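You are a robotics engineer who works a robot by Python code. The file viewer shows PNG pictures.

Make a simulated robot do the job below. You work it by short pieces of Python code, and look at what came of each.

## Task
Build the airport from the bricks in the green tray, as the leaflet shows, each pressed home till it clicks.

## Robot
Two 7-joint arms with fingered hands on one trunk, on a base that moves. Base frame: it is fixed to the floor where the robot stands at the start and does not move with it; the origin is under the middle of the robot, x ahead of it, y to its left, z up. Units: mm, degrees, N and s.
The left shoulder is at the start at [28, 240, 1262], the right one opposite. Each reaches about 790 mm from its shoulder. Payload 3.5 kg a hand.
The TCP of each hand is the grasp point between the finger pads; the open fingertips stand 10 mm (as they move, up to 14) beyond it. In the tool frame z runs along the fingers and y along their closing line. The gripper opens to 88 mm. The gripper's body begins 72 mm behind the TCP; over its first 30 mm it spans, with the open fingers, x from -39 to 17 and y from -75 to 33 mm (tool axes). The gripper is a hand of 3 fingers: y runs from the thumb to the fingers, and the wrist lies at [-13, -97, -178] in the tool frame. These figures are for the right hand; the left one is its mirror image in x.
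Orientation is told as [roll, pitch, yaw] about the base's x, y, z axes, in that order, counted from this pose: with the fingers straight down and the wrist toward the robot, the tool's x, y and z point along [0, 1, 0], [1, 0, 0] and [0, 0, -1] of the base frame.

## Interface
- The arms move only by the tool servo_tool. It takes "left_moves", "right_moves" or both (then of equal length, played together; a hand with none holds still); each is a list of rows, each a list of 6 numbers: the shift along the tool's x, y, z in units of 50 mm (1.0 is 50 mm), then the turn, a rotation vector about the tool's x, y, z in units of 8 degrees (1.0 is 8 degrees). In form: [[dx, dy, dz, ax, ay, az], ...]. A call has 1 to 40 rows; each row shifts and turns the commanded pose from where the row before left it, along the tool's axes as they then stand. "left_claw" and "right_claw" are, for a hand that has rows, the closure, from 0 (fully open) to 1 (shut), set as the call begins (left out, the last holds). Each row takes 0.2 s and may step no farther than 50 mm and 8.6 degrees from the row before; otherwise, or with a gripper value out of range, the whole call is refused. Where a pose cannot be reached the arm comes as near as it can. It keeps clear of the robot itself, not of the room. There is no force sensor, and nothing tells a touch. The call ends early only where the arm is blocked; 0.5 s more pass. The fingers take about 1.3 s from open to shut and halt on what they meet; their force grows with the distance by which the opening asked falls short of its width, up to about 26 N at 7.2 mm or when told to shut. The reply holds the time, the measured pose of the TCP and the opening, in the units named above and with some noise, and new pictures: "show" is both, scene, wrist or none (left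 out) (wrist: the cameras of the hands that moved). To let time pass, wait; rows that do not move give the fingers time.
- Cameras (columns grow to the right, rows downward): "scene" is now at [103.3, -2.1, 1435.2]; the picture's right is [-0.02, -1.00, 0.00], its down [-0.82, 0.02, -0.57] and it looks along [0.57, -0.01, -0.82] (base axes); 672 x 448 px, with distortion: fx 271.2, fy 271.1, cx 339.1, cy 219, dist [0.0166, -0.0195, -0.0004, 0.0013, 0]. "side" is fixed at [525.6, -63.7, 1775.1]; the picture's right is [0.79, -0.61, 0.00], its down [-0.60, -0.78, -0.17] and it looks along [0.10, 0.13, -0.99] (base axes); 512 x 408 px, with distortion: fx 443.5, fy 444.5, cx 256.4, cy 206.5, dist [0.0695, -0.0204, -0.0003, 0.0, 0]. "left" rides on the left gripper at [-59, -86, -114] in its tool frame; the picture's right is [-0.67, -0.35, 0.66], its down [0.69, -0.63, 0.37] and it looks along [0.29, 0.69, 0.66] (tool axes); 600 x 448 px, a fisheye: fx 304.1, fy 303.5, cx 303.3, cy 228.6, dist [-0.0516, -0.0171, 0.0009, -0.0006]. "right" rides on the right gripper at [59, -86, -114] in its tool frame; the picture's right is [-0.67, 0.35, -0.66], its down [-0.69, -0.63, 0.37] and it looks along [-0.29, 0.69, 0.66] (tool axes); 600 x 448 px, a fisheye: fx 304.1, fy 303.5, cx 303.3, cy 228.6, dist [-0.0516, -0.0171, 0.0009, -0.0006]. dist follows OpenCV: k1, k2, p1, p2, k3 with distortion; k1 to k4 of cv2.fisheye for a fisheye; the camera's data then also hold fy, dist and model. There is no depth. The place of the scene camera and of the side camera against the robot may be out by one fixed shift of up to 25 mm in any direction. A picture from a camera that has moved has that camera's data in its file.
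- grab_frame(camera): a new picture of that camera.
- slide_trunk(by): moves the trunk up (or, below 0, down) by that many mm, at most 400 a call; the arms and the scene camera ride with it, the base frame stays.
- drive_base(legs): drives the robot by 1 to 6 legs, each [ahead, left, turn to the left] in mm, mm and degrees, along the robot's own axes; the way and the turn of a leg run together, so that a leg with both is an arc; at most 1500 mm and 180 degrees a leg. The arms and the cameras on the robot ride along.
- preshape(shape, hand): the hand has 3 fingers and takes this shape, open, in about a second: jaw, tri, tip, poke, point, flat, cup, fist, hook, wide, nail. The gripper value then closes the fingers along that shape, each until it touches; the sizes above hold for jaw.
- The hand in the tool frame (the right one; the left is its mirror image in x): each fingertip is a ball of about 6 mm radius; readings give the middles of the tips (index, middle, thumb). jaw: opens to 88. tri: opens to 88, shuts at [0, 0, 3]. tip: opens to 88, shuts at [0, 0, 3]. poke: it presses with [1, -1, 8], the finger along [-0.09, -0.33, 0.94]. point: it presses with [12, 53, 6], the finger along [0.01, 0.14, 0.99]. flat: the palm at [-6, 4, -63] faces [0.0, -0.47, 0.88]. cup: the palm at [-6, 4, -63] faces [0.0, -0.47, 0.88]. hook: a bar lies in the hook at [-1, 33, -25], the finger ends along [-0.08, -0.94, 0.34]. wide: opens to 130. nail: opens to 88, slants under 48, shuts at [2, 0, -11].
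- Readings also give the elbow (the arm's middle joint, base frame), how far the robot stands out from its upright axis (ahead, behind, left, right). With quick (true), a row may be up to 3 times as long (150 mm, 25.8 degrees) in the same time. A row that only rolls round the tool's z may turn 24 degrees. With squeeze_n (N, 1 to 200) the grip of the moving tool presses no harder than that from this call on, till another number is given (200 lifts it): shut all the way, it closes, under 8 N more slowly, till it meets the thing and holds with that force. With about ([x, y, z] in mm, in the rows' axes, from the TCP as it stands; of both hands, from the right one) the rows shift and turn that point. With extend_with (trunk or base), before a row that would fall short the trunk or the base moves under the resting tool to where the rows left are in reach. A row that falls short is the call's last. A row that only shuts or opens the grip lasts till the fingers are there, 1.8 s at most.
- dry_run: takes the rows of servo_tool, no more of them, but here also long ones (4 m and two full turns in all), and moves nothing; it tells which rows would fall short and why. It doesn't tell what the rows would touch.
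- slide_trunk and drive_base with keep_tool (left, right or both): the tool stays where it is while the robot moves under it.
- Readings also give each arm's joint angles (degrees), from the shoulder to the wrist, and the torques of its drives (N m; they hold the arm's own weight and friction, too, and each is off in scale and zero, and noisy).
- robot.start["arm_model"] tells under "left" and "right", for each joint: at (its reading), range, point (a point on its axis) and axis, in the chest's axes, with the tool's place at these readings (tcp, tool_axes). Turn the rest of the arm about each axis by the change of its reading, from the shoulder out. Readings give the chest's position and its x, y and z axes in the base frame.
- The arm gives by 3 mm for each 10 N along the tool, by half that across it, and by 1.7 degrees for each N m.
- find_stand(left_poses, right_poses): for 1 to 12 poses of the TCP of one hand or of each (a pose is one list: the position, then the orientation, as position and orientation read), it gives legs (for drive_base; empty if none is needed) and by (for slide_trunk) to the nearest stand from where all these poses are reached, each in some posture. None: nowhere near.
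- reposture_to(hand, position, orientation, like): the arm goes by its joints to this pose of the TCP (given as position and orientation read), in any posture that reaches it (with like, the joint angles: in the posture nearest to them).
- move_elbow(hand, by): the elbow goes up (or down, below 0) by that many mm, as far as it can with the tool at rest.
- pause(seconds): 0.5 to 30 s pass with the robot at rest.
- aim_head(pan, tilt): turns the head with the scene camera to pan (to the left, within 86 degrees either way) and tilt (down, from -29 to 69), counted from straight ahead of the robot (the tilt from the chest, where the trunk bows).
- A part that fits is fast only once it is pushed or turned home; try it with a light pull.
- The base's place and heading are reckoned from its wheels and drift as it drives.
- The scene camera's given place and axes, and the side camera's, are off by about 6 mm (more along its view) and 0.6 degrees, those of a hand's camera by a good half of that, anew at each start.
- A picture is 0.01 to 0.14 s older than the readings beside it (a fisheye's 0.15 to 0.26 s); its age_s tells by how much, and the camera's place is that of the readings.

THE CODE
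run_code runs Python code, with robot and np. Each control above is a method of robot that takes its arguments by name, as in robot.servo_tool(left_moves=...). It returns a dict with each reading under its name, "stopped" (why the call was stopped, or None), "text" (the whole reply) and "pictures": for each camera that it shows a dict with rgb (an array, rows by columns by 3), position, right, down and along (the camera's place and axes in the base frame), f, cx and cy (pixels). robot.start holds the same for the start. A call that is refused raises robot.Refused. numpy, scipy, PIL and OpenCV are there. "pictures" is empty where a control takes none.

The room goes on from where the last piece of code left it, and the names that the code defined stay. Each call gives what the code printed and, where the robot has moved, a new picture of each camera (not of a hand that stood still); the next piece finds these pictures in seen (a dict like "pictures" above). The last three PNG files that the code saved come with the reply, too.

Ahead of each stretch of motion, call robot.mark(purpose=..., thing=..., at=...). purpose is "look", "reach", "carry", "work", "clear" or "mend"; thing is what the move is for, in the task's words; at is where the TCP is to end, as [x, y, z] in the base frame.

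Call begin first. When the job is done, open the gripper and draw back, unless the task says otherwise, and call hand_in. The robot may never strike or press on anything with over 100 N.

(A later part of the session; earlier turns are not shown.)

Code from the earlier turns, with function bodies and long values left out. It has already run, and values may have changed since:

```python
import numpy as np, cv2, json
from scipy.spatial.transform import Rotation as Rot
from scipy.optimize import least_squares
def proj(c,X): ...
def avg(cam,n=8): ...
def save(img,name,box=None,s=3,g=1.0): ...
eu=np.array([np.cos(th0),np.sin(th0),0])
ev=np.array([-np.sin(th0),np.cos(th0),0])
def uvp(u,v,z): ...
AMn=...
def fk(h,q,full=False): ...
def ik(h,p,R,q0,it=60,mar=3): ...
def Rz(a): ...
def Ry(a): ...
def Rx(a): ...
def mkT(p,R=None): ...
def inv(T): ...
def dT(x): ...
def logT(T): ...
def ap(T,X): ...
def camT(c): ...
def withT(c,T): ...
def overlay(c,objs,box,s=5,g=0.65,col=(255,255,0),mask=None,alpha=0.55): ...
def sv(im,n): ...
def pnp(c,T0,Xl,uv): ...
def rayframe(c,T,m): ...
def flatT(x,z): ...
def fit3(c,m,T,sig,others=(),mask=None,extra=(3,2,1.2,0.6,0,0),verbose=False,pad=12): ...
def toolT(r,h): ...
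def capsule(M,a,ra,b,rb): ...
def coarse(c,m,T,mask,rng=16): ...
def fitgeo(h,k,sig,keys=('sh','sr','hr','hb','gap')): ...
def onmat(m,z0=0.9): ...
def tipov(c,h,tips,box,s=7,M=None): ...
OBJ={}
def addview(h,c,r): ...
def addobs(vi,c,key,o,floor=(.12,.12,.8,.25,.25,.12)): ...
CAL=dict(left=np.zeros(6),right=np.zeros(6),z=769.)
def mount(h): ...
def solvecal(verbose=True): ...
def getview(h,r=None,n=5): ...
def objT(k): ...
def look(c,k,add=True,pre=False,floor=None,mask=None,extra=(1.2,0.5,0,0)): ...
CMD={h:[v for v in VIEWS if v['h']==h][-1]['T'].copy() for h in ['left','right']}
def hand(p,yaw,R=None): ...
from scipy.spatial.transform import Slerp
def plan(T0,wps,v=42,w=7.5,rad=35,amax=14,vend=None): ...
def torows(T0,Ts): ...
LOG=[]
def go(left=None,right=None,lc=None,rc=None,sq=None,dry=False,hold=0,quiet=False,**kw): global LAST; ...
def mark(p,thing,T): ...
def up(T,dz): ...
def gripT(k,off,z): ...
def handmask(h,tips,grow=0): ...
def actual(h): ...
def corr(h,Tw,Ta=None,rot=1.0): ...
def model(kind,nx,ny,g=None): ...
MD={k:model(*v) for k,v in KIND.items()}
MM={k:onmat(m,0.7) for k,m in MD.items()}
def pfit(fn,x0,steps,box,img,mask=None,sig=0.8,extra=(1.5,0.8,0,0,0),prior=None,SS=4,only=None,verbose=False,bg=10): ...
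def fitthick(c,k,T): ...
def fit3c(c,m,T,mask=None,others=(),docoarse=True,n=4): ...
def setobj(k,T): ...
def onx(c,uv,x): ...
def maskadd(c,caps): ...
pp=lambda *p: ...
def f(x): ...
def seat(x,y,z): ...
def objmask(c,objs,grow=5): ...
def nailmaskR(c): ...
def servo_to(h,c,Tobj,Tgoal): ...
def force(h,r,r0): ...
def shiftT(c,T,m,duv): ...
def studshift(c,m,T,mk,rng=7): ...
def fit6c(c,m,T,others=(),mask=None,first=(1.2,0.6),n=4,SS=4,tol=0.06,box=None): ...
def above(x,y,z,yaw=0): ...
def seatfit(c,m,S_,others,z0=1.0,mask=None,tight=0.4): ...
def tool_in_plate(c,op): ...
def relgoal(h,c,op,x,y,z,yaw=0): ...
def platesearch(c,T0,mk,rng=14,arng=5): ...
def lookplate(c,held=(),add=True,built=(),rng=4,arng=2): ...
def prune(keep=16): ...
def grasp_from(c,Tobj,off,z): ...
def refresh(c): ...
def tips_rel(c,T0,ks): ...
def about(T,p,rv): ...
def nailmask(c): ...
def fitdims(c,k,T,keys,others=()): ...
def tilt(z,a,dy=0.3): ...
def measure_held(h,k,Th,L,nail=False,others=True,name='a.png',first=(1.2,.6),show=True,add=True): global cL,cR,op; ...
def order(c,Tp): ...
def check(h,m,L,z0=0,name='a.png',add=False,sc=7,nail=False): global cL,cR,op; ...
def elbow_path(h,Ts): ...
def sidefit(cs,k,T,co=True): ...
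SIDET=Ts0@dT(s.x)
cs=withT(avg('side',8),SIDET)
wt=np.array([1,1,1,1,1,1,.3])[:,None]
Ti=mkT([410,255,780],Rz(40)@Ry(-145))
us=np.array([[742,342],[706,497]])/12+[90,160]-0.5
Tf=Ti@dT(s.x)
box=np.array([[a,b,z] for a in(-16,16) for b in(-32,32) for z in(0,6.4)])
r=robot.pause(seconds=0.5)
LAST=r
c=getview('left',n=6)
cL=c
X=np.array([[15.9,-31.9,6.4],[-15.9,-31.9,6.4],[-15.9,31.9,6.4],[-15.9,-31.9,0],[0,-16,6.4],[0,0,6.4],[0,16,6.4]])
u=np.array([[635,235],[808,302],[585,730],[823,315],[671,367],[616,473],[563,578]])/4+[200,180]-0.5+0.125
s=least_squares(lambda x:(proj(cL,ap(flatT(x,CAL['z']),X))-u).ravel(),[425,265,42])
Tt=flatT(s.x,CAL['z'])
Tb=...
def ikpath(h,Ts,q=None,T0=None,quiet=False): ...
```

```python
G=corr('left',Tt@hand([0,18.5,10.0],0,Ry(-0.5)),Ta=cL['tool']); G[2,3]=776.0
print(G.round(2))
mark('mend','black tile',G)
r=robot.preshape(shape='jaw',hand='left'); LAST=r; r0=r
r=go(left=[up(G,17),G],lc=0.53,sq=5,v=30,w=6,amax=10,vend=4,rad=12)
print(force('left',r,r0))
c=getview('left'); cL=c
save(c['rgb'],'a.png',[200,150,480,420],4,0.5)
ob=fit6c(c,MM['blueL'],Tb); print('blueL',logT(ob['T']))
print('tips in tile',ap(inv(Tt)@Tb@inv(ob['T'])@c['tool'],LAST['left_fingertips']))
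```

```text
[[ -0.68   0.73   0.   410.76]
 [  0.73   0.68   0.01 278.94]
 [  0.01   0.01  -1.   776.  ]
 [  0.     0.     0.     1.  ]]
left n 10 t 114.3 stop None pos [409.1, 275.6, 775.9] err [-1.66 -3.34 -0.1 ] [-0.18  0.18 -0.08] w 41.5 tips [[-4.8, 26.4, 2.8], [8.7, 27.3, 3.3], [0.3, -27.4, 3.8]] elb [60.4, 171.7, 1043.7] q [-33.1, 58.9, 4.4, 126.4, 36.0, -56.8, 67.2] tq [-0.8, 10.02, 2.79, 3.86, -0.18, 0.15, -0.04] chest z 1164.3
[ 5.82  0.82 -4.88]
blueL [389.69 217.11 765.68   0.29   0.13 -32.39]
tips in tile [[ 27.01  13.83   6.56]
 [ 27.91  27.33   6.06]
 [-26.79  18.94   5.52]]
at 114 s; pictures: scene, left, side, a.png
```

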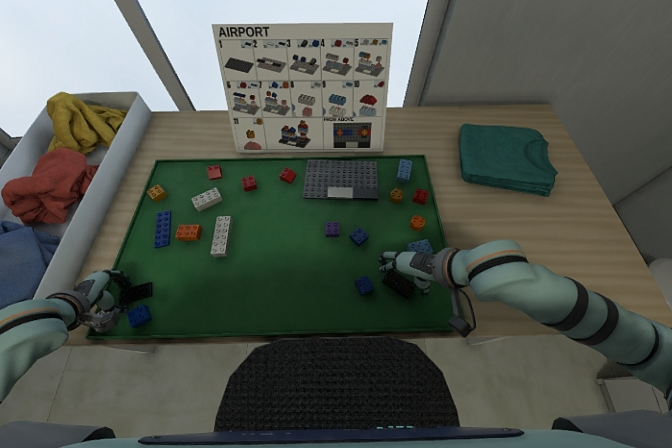

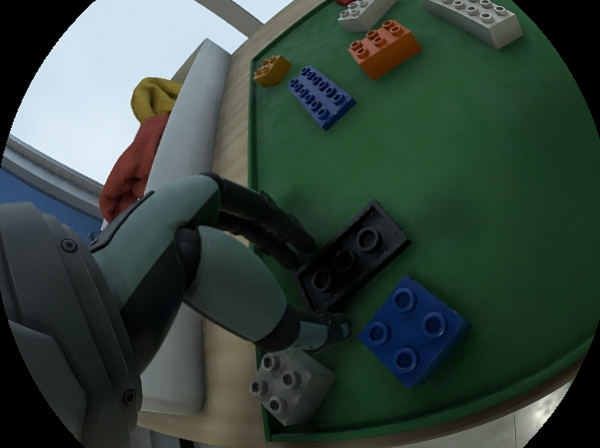

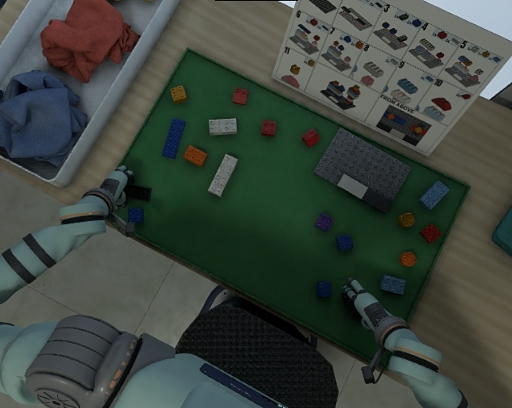

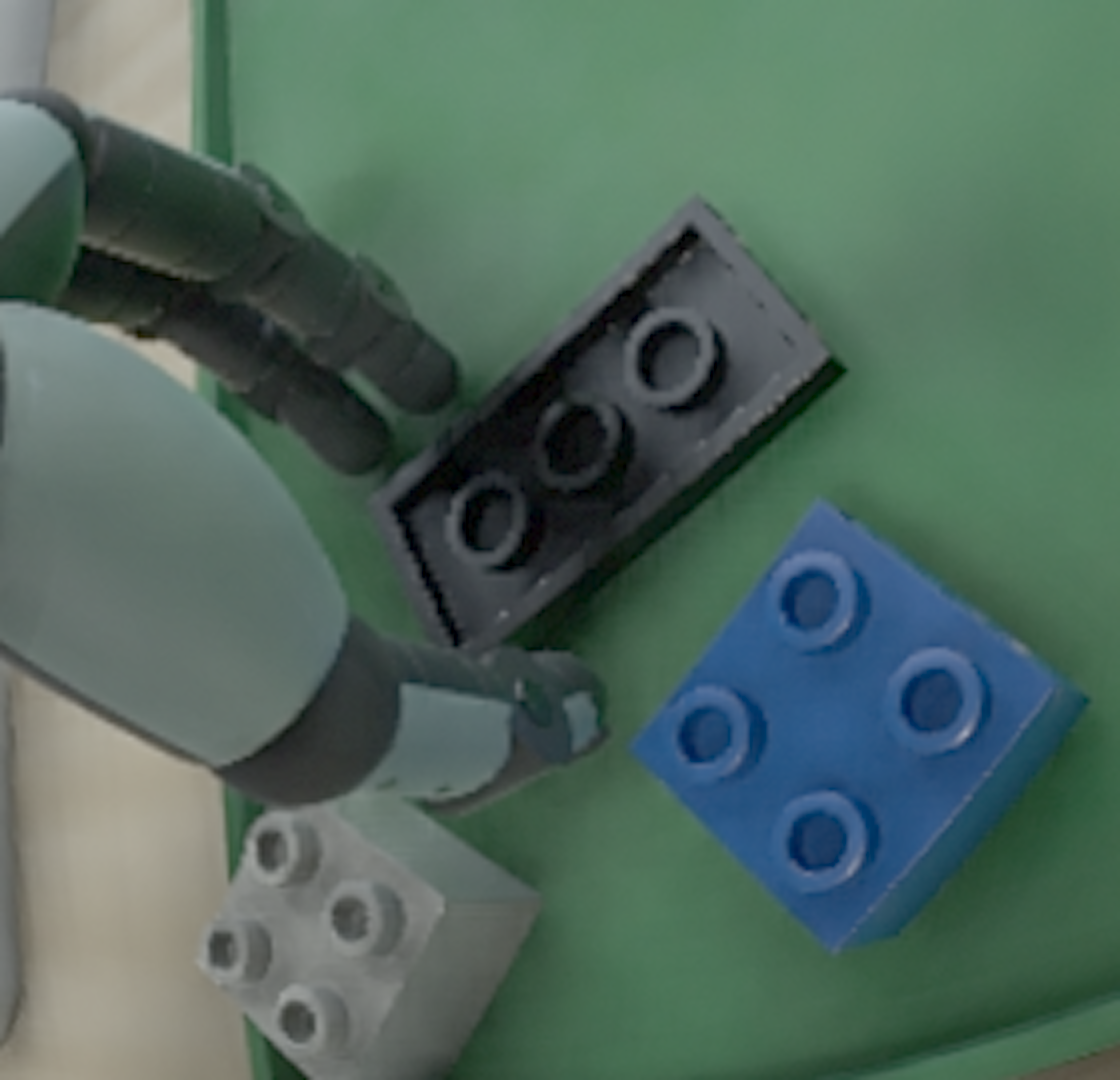

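```python
r0=LAST; G=up(CMD['left'],-2.3)
r=go(left=[G]); print(force('left',r,r0))
r=go(left=[G],lc=0.66,sq=5); print(force('left',r,r0))
c=getview('left'); cL=c
save(c['rgb'],'a.png',[200,150,480,420],4,0.5)
```

```text
left n 1 t 114.7 stop None pos [409.1, 276.0, 775.1] err [-1.66 -2.94  1.4 ] [-0.11  0.1  -0.08] w 41.5 tips [[-4.8, 26.4, 2.8], [8.7, 27.3, 3.3], [0.3, -27.4, 3.8]] elb [61.6, 171.0, 1041.9] q [-32.8, 58.8, 4.2, 126.3, 36.0, -57.0, 67.2] tq [-1.63, 8.22, 1.43, 2.81, 0.13, -0.05, -0.07] chest z 1163.5
[-0.39  0.21  5.47]
left n 1 t 115.4 stop None pos [409.0, 275.5, 775.1] err [-1.76 -3.44  1.4 ] [-0.18  0.18 -0.08] w 32.6 tips [[-4.9, 20.8, 2.9], [8.8, 20.6, 3.0], [0.0, -21.7, 1.9]] elb [58.5, 172.9, 1044.4] q [-32.8, 58.9, 4.2, 126.3, 36.1, -57.0, 67.2] tq [-1.5, 8.73, 1.71, 2.59, 0.0, -0.09, -0.08] chest z 1163.5
[-0.86 -0.5   5.4 ]
at 115 s; pictures: scene, left, side, a.png
```

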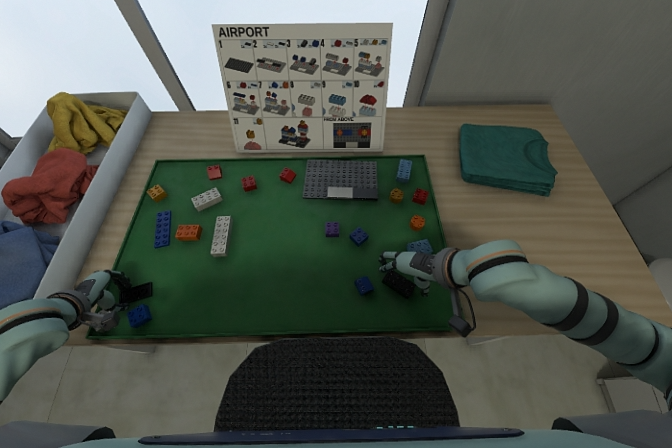

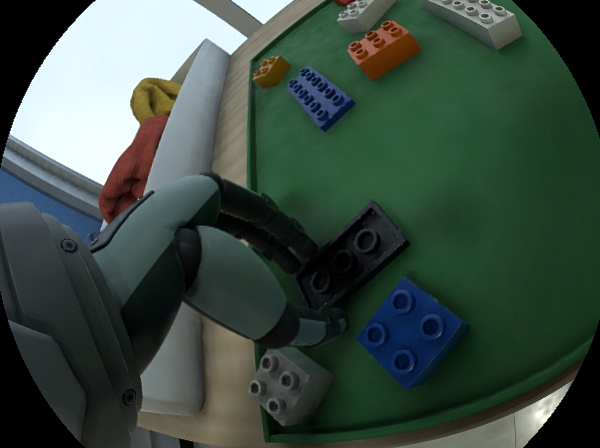

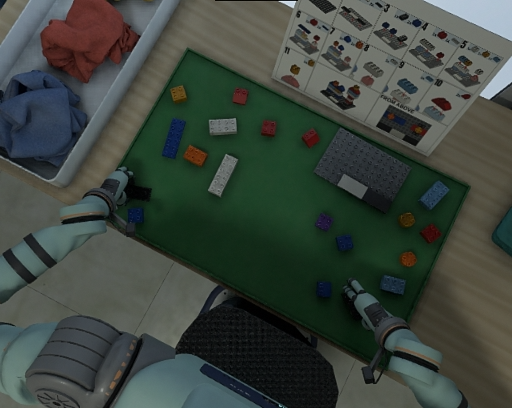

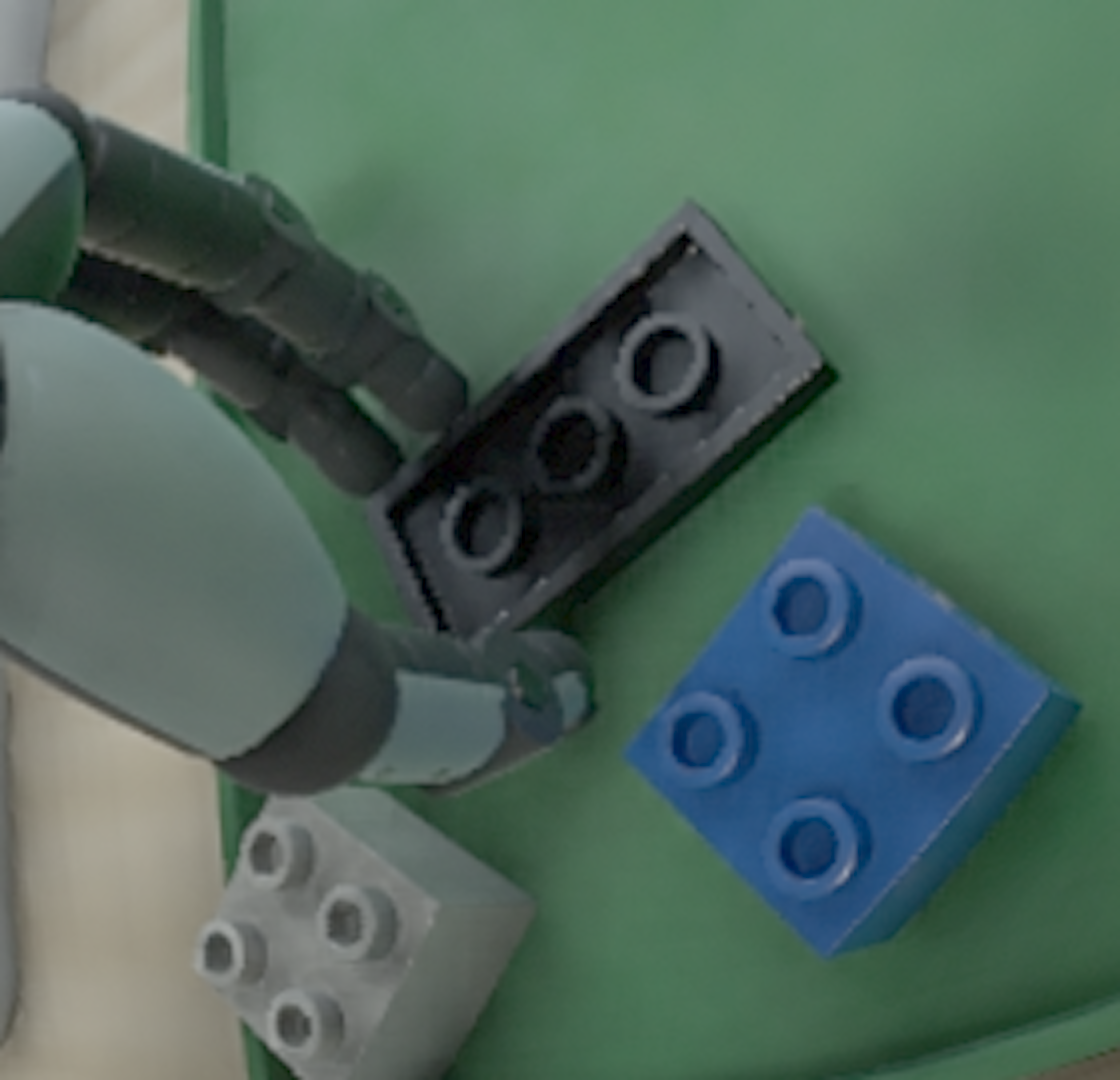

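```python
def gorows(h,Ts,claw=None,sq=None,**kw):
    global LAST
    a={h+'_moves':torows(CMD[h],Ts)}
    if claw is not None: a[h+'_claw']=float(claw)
    if sq is not None: a['squeeze_n']=sq
    r=robot.servo_tool(**a,**kw); LAST=r; CMD[h]=Ts[-1].copy(); LOG.append((h,CMD[h].copy(),r))
    print(h,'t',r['time_s'],'stop',r['stopped'],'pos',r[h+'_position'],'err',toolT(r,h)[:3,3]-CMD[h][:3,3],'w',r[h+'_width'],'tips',r[h+'_fingertips'],'tq',r[h+'_joint torques'])
    if r['stopped']: print(r['text'])
    return r
Tgoal=mkT(Tb[:3,3]+Rz(50)@np.array([0,-6,0]),Rz(50))
G=Tgoal@inv(Tt)@CMD['left']; S0=CMD['left'].copy(); sl=Slerp([0,1],Rot.from_matrix([S0[:3,:3],G[:3,:3]]))
Ts=[mkT(np.r_[S0[:2,3]*(1-f)+G[:2,3]*f,775.3+dz],sl(f).as_matrix()) for dz,f in [(7,0),(22,0),(32,.14),(33,.5),(31,.86),(27,1),(23.3,1)]]
mark('mend','black tile',Ts[-1])
r=gorows('left',Ts)
c=getview('left'); cL=c
save(c['rgb'],'a.png',[200,150,480,420],4,0.5)
```

```text
left t 117.3 stop None pos [379.0, 225.1, 797.5] err [-2.74 -3.15 -1.1 ] w 31.3 tips [[-4.9, 20.8, 2.9], [8.8, 20.6, 3.0], [0.0, -21.7, 1.9]] tq [-1.73, 8.25, 2.49, 5.25, -0.19, 0.25, -0.03]
at 117 s; pictures: scene, left, side, a.png
```

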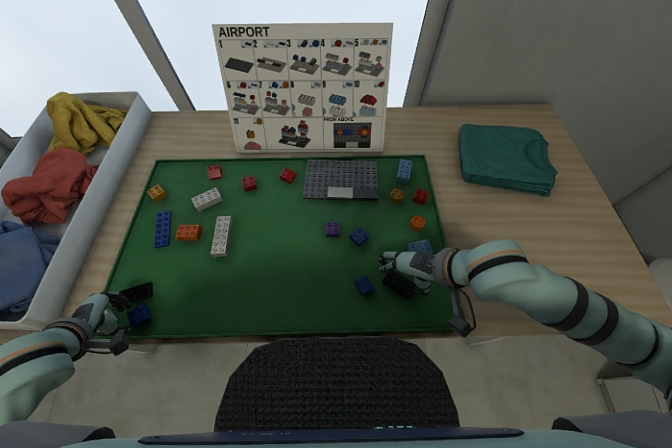

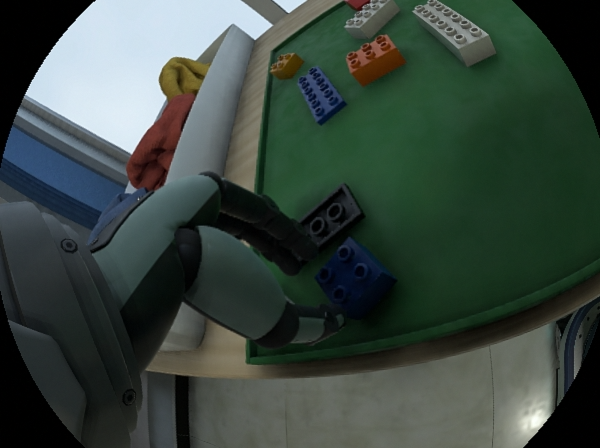

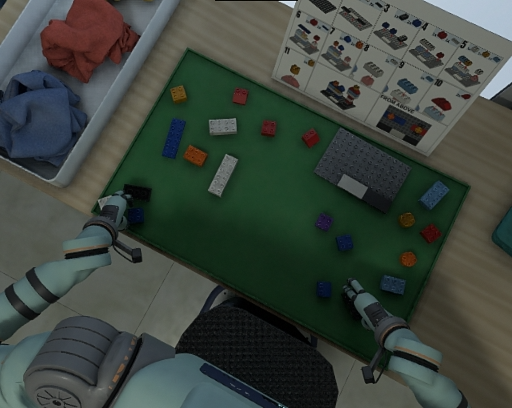

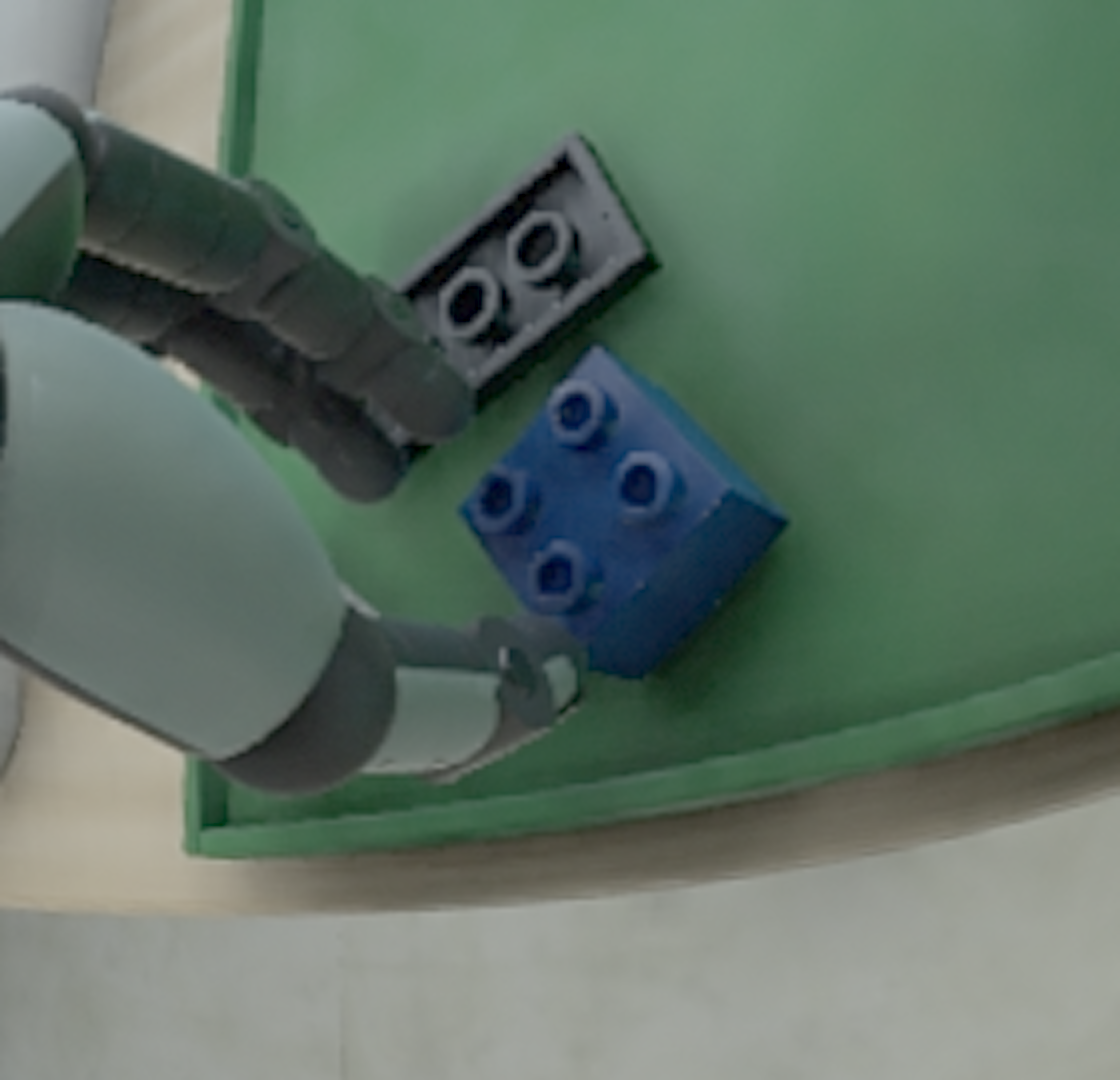

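```python
c=getview('left',n=8); cL=c
ob=fit6c(c,MM['blueL'],Tb); print('blueL',logT(ob['T']))
cc=withT(c,Tb@inv(ob['T'])@camT(c))
X=np.array([[15.9,-31.9,6.4],[-15.9,-31.9,6.4],[-15.9,-31.9,0],[0,-16,6.4],[0,0,6.4]])
im=overlay(cc,[(MD['btileL'],Tt)],[250,170,400,340],7,alpha=.35,g=.5)
ct=withT(c,mount('left'))
for t in LAST['left_fingertips']:
    p=proj(ct,np.array(t))[0]; d=np.linalg.norm(np.array(t)-mount('left')[:3,3]); q=(p-[250,170]+.5)*7
    cv2.circle(im,(int(q[0]),int(q[1])),int(6*304/d*7),(255,0,0),1)
sv(im,'a.png')
```

```text
blueL [389.07 218.09 763.94   0.02  -0.12 -32.52]
at 117 s; pictures: a.png
```

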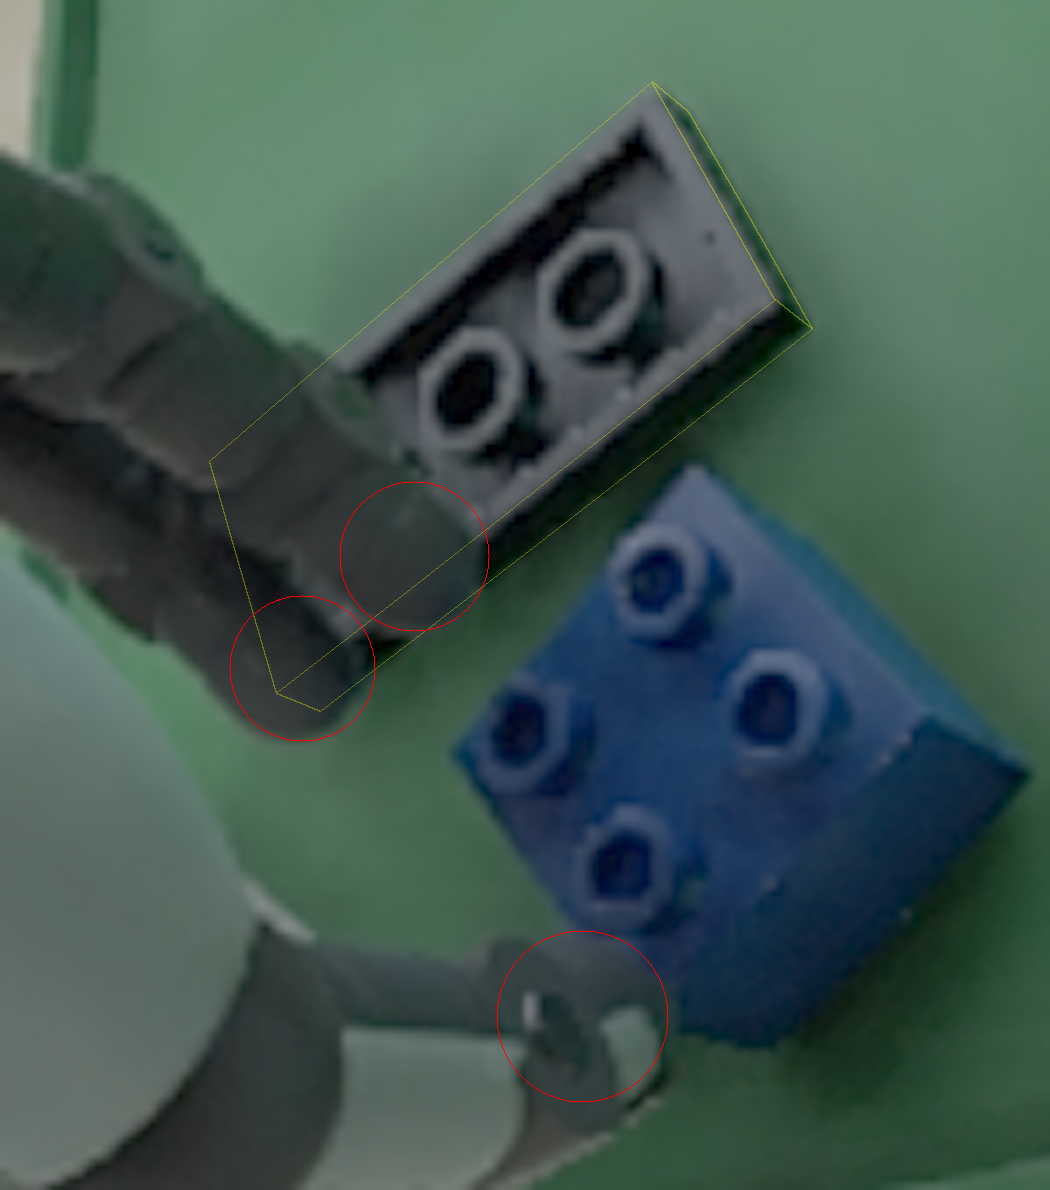

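```python
G=up(S0,0.0); G[:3,3]+=Rz(43)@np.array([0,-1.0,0]); G[2,3]=773.8
mark('mend','black tile',G)
r=go(left=[up(CMD['left'],9),up(G,33),G],lc=0.53,sq=10,v=22,amax=9,vend=4,rad=10); r0=r
r=go(left=[G],lc=0.70,sq=10,hold=1)
c=getview('left'); c1=c
save(c['rgb'],'a.png',[200,150,480,420],4,0.5)
```

```text
left n 9 t 119.6 stop None pos [409.9, 275.4, 775.6] err [-1.55 -2.81  1.8 ] [-0.05 -0.25  0.02] w 41.8 tips [[-5.2, 27.2, 3.0], [8.5, 27.2, 3.1], [-0.3, -28.4, 1.8]] elb [59.1, 170.5, 1040.3] q [-33.0, 58.3, 4.4, 126.4, 35.6, -56.8, 67.0] tq [-1.13, 9.55, 2.17, 3.13, -0.12, 0.08, -0.06] chest z 1163.4
left n 2 t 120.5 stop None pos [409.8, 275.5, 775.7] err [-1.65 -2.71  1.9 ] [ 0.01 -0.33  0.02] w 30.2 tips [[-5.1, 18.9, 2.8], [8.8, 19.9, 2.5], [-0.4, -21.1, 2.0]] elb [57.5, 167.9, 1041.8] q [-33.0, 58.2, 4.4, 126.4, 35.5, -56.7, 67.0] tq [-1.08, 8.47, 2.19, 3.29, -0.04, 0.03, -0.08] chest z 1163.3
at 121 s; pictures: scene, left, side, a.png
```

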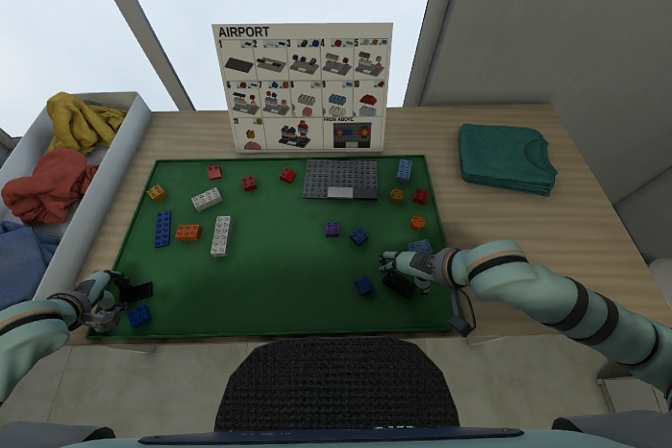

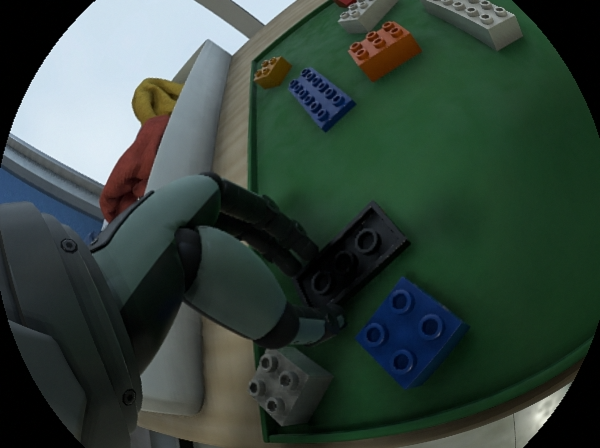

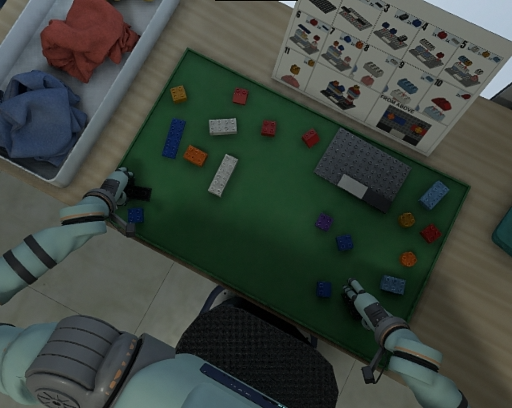

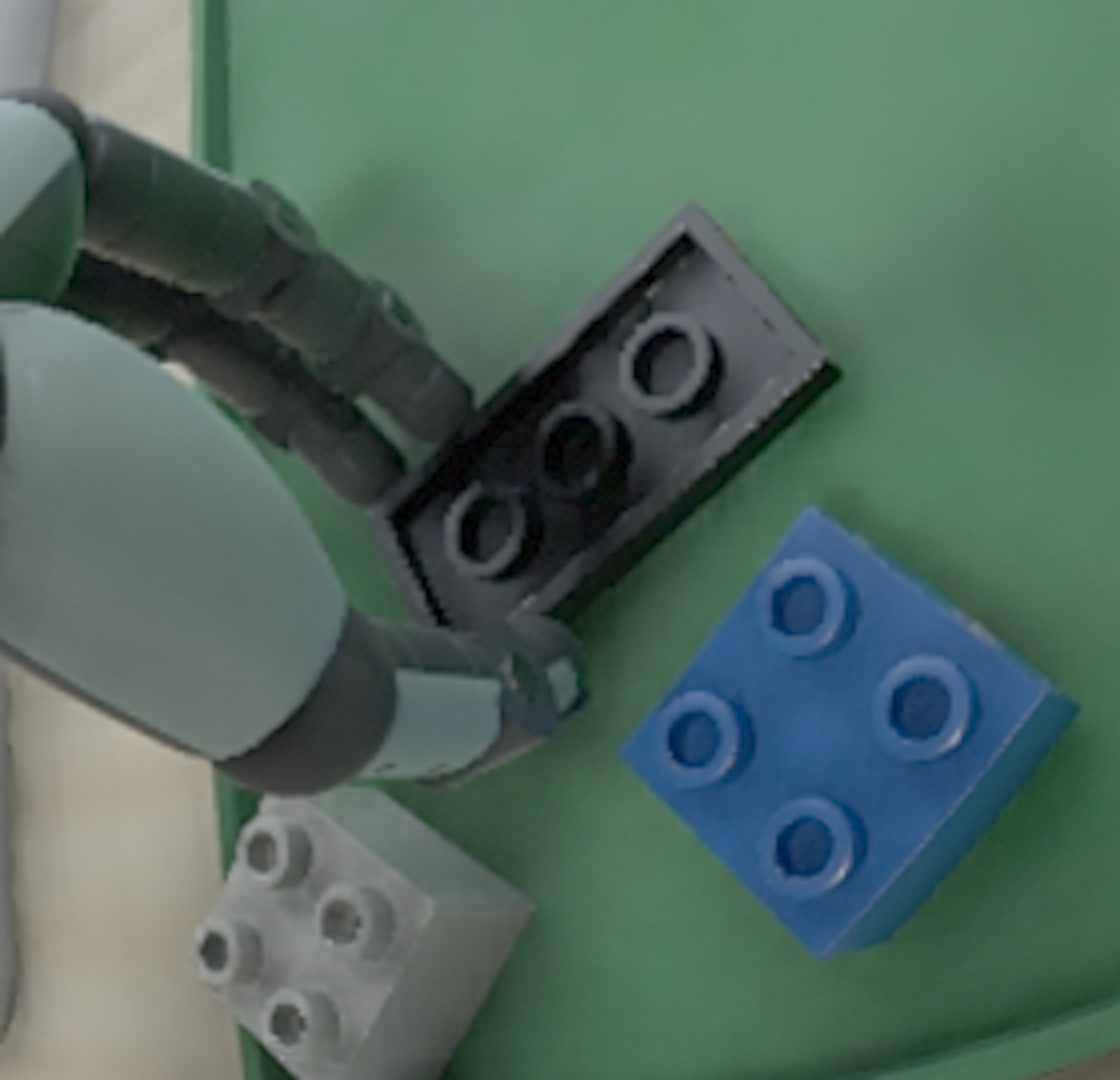

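```python
S0=CMD['left'].copy()
mark('mend','black tile',up(S0,13))
r=gorows('left',[up(S0,5),up(S0,13)])
c=getview('left'); cL=c
save(c['rgb'],'a.png',[200,150,480,420],4,0.5)
```

```text
left t 121.4 stop None pos [409.6, 275.7, 786.7] err [-1.85 -2.51 -0.1 ] w 25.9 tips [[-5.2, 18.6, 3.6], [9.1, 18.2, 2.0], [-0.1, -19.0, 2.0]] tq [-0.09, 9.4, 3.12, 4.21, -0.27, 0.34, -0.01]
at 121 s; pictures: scene, left, side, a.png
```

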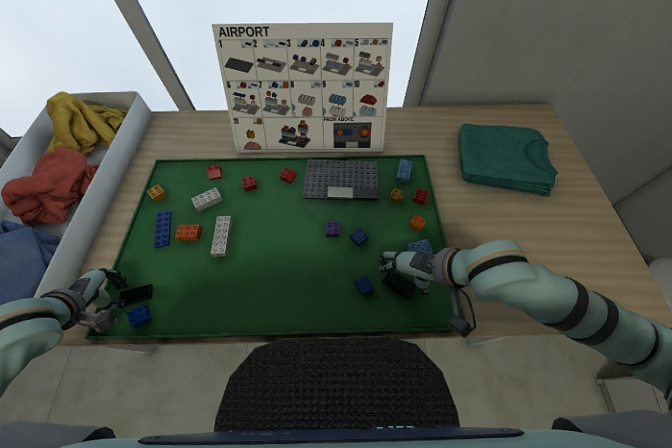

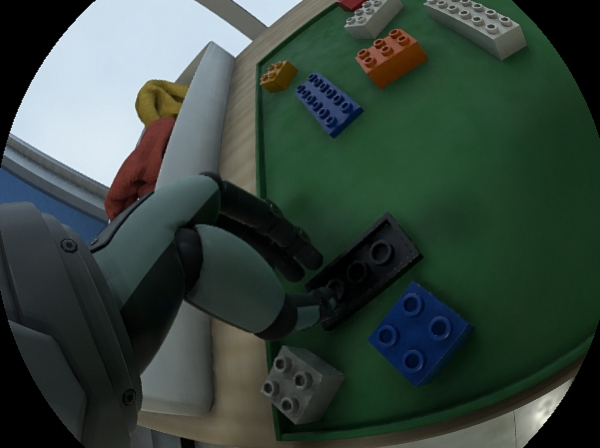

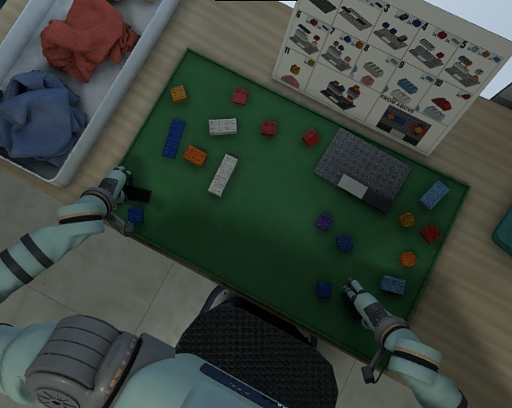

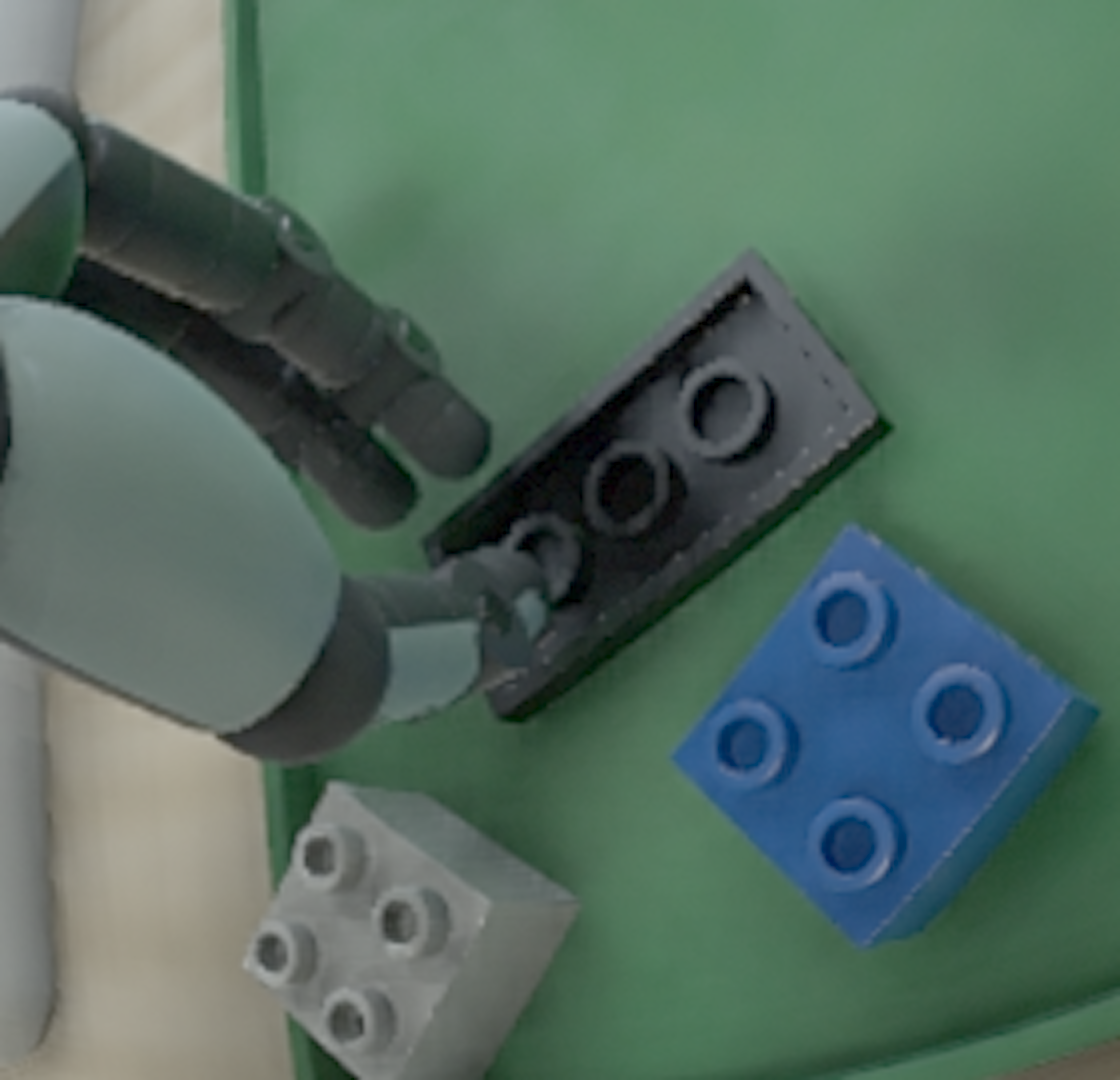

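```python
c=getview('left',n=6); cL=c
ob=fit6c(c,MM['blueL'],Tb); cc=withT(c,Tb@inv(ob['T'])@camT(c))
X=np.array([[15.9,-31.9,6.4],[-15.9,-31.9,6.4],[-15.9,31.9,6.4],[-15.9,-31.9,0],[-15.9,31.9,0],[15.9,31.9,6.4]])
u=np.array([[751,247],[882,412],[503,716],[892,427],[520,721],[422,543]])/4+[200,150]-0.5+0.125
s=least_squares(lambda x:(proj(cc,ap(flatT(x,CAL['z']),X))-u).ravel(),[420,260,42]); print(s.x,s.fun.round(1))
Tt=flatT(s.x,CAL['z']); print('blueL rel',logT(inv(Tt)@Tb))
cs=withT(avg('side',6),SIDET); csc=avg('scene',6)
sv(overlay(cs,[(MD['btileL'],Tt),(MM['blueL'],Tb)],[100,165,170,235],10,alpha=.35,g=.5),'b.png')
print('tips in tile',ap(inv(Tt)@Tb@inv(ob['T'])@c['tool'],LAST['left_fingertips']))
```

```text
[418.93 259.83  40.95] [-0.4 -1.5 -0.1 -0.1 -1.9  1.1  1.8  0.   1.   1.1 -1.4 -1.2]
blueL rel [-49.5  -13.1    0.     0.     0.   -73.29]
tips in tile [[ 23.33  14.33  14.65]
 [ 22.4   28.6   16.27]
 [-14.44  18.05  15.98]]
at 121 s; pictures: b.png
```

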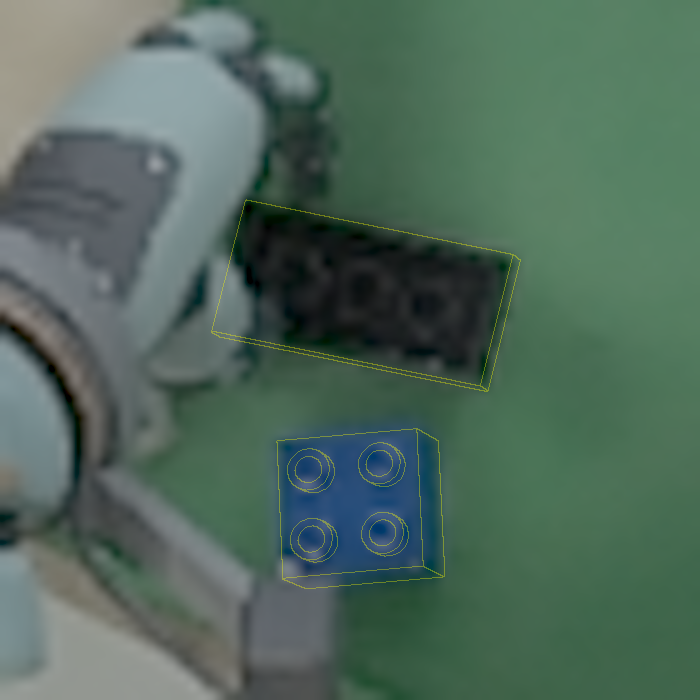

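```python
G=corr('left',Tt@hand([0,18.0,10.0],0,Ry(-0.5)),Ta=Tb@inv(ob['T'])@cL['tool']); G[2,3]=774.5
mark('mend','black tile',G)
r=gorows('left',[up(G,12),up(G,11),up(G,5),G],claw=0.52,sq=5)
r=gorows('left',[G,G],claw=0.66)
Tgoal=flatT([456.5,274.5,30],CAL['z']); G2=Tgoal@inv(Tt)@G
mark('mend','black tile',G2)
r=go(left=[G2],v=14,amax=7)
c=getview('left'); cL=c
save(c['rgb'],'a.png',[200,150,480,420],4,0.5)
```

```text
left t 122.7 stop None pos [406.7, 272.2, 775.8] err [-1.87 -2.4   1.3 ] w 42.6 tips [[-4.7, 27.6, 3.5], [9.3, 26.6, 3.0], [0.2, -27.9, 2.0]] tq [-1.24, 9.45, 2.21, 3.23, -0.08, 0.13, -0.04]
left t 123.6 stop None pos [407.0, 272.5, 775.8] err [-1.57 -2.1   1.3 ] w 33.3 tips [[-5.0, 20.9, 3.3], [9.8, 23.2, 3.2], [0.1, -22.7, 1.7]] tq [-1.29, 8.14, 2.01, 3.05, -0.06, 0.02, -0.07]
left n 5 t 125.1 stop None pos [446.6, 289.3, 775.6] err [-2.54 -1.67  1.1 ] [-0.05 -0.13  0.17] w 30.6 tips [[-4.9, 19.3, 2.9], [8.7, 20.0, 3.0], [0.2, -21.3, 2.4]] elb [92.5, 213.9, 1061.7] q [-25.4, 67.9, -1.6, 119.9, 42.9, -46.0, 54.9] tq [0.04, 9.8, 2.29, 2.61, 0.0, -0.01, -0.09] chest z 1163.3
at 125 s; pictures: scene, left, side, a.png
```

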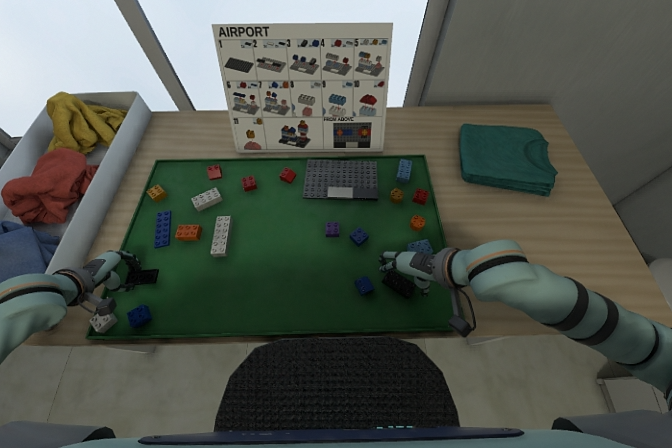

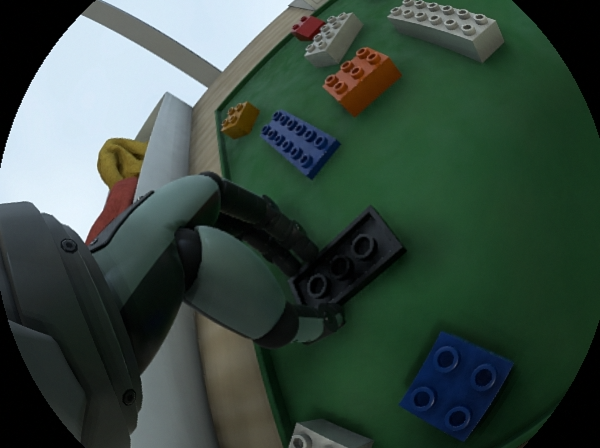

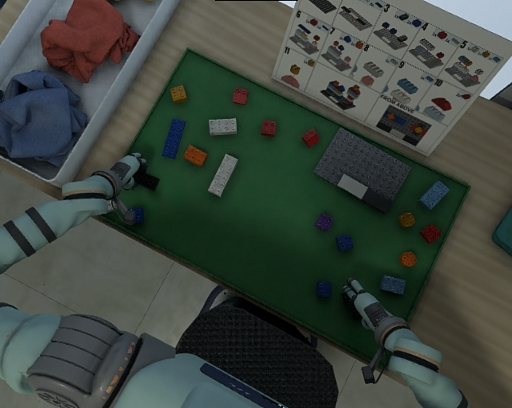

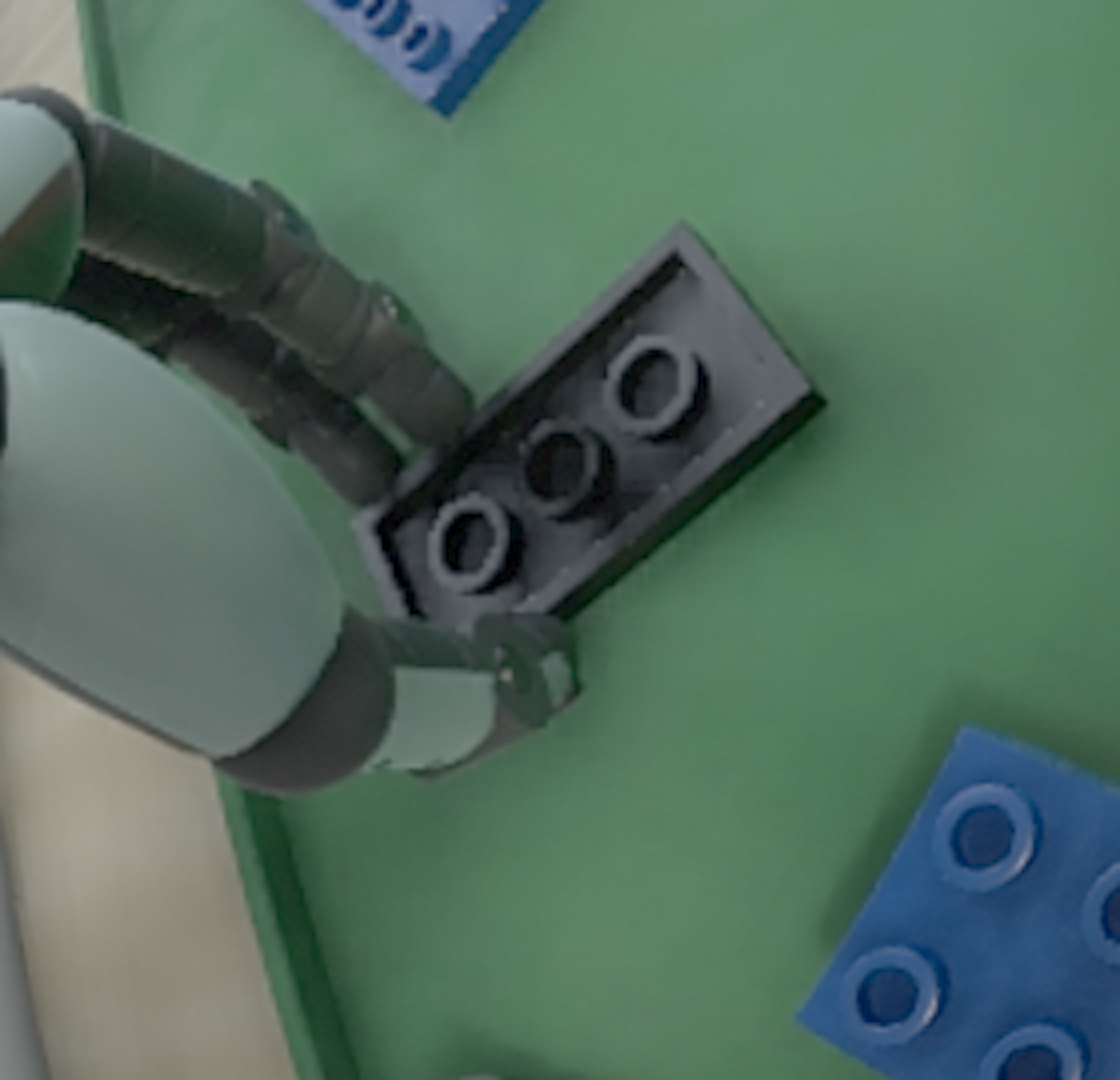

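```python
X=np.array([[15.9,-31.9,6.4],[-15.9,-31.9,6.4],[-15.9,-31.9,0],[15.9,31.9,6.4],[0,-16,6.4],[0,0,6.4],[0,16,6.4]])
u=np.array([[683,221],[815,385],[828,402],[352,525],[653,383],[561,464],[469,543]])/4+[200,150]-0.5+0.125
s=least_squares(lambda x:(proj(cL,ap(flatT(x,CAL['z']),X))-u).ravel(),[456,274,30]); print(s.x,s.fun.round(1))
Tt=flatT(s.x,CAL['z'])
G=grasp_from(cL,Tt,(0.5,1.0),30); G[:3,:3]=hand([0,0,0],s.x[2]).copy()[:3,:3]; G[2,3]=797
mark('mend','black tile',G)
S0=CMD['left'].copy()
r=go(left=[up(S0,1),up(S0,14),G],lc=0.55,v=14,amax=6,rad=8)
r=robot.preshape(shape='nail',hand='left'); LAST=r
c=getview('left'); cL=c
sv(overlay(c,[(MD['btileL'],Tt)],[200,150,480,420],4,alpha=.3,g=.5),'a.png')
```

```text
[452.84 275.4   28.78] [-0.2 -1.3 -0.1  0.1  1.9  0.2 -0.2  0.  -0.8 -0.1 -1.   0.5 -0.1  0.1]
left n 5 t 126.4 stop None pos [452.4, 276.7, 798.2] err [-2.65 -1.44  1.2 ] [-0.12 -0.41  0.11] w 38.2 tips [[-4.9, 24.6, 2.4], [9.4, 25.1, 3.0], [0.4, -26.5, 3.7]] elb [90.3, 217.3, 1075.9] q [-26.6, 70.4, 0.7, 124.5, 45.6, -49.1, 57.2] tq [1.03, 11.66, 3.46, 3.48, -0.14, 0.5, -0.04] chest z 1163.6
at 127 s; pictures: scene, left, side, a.png
```

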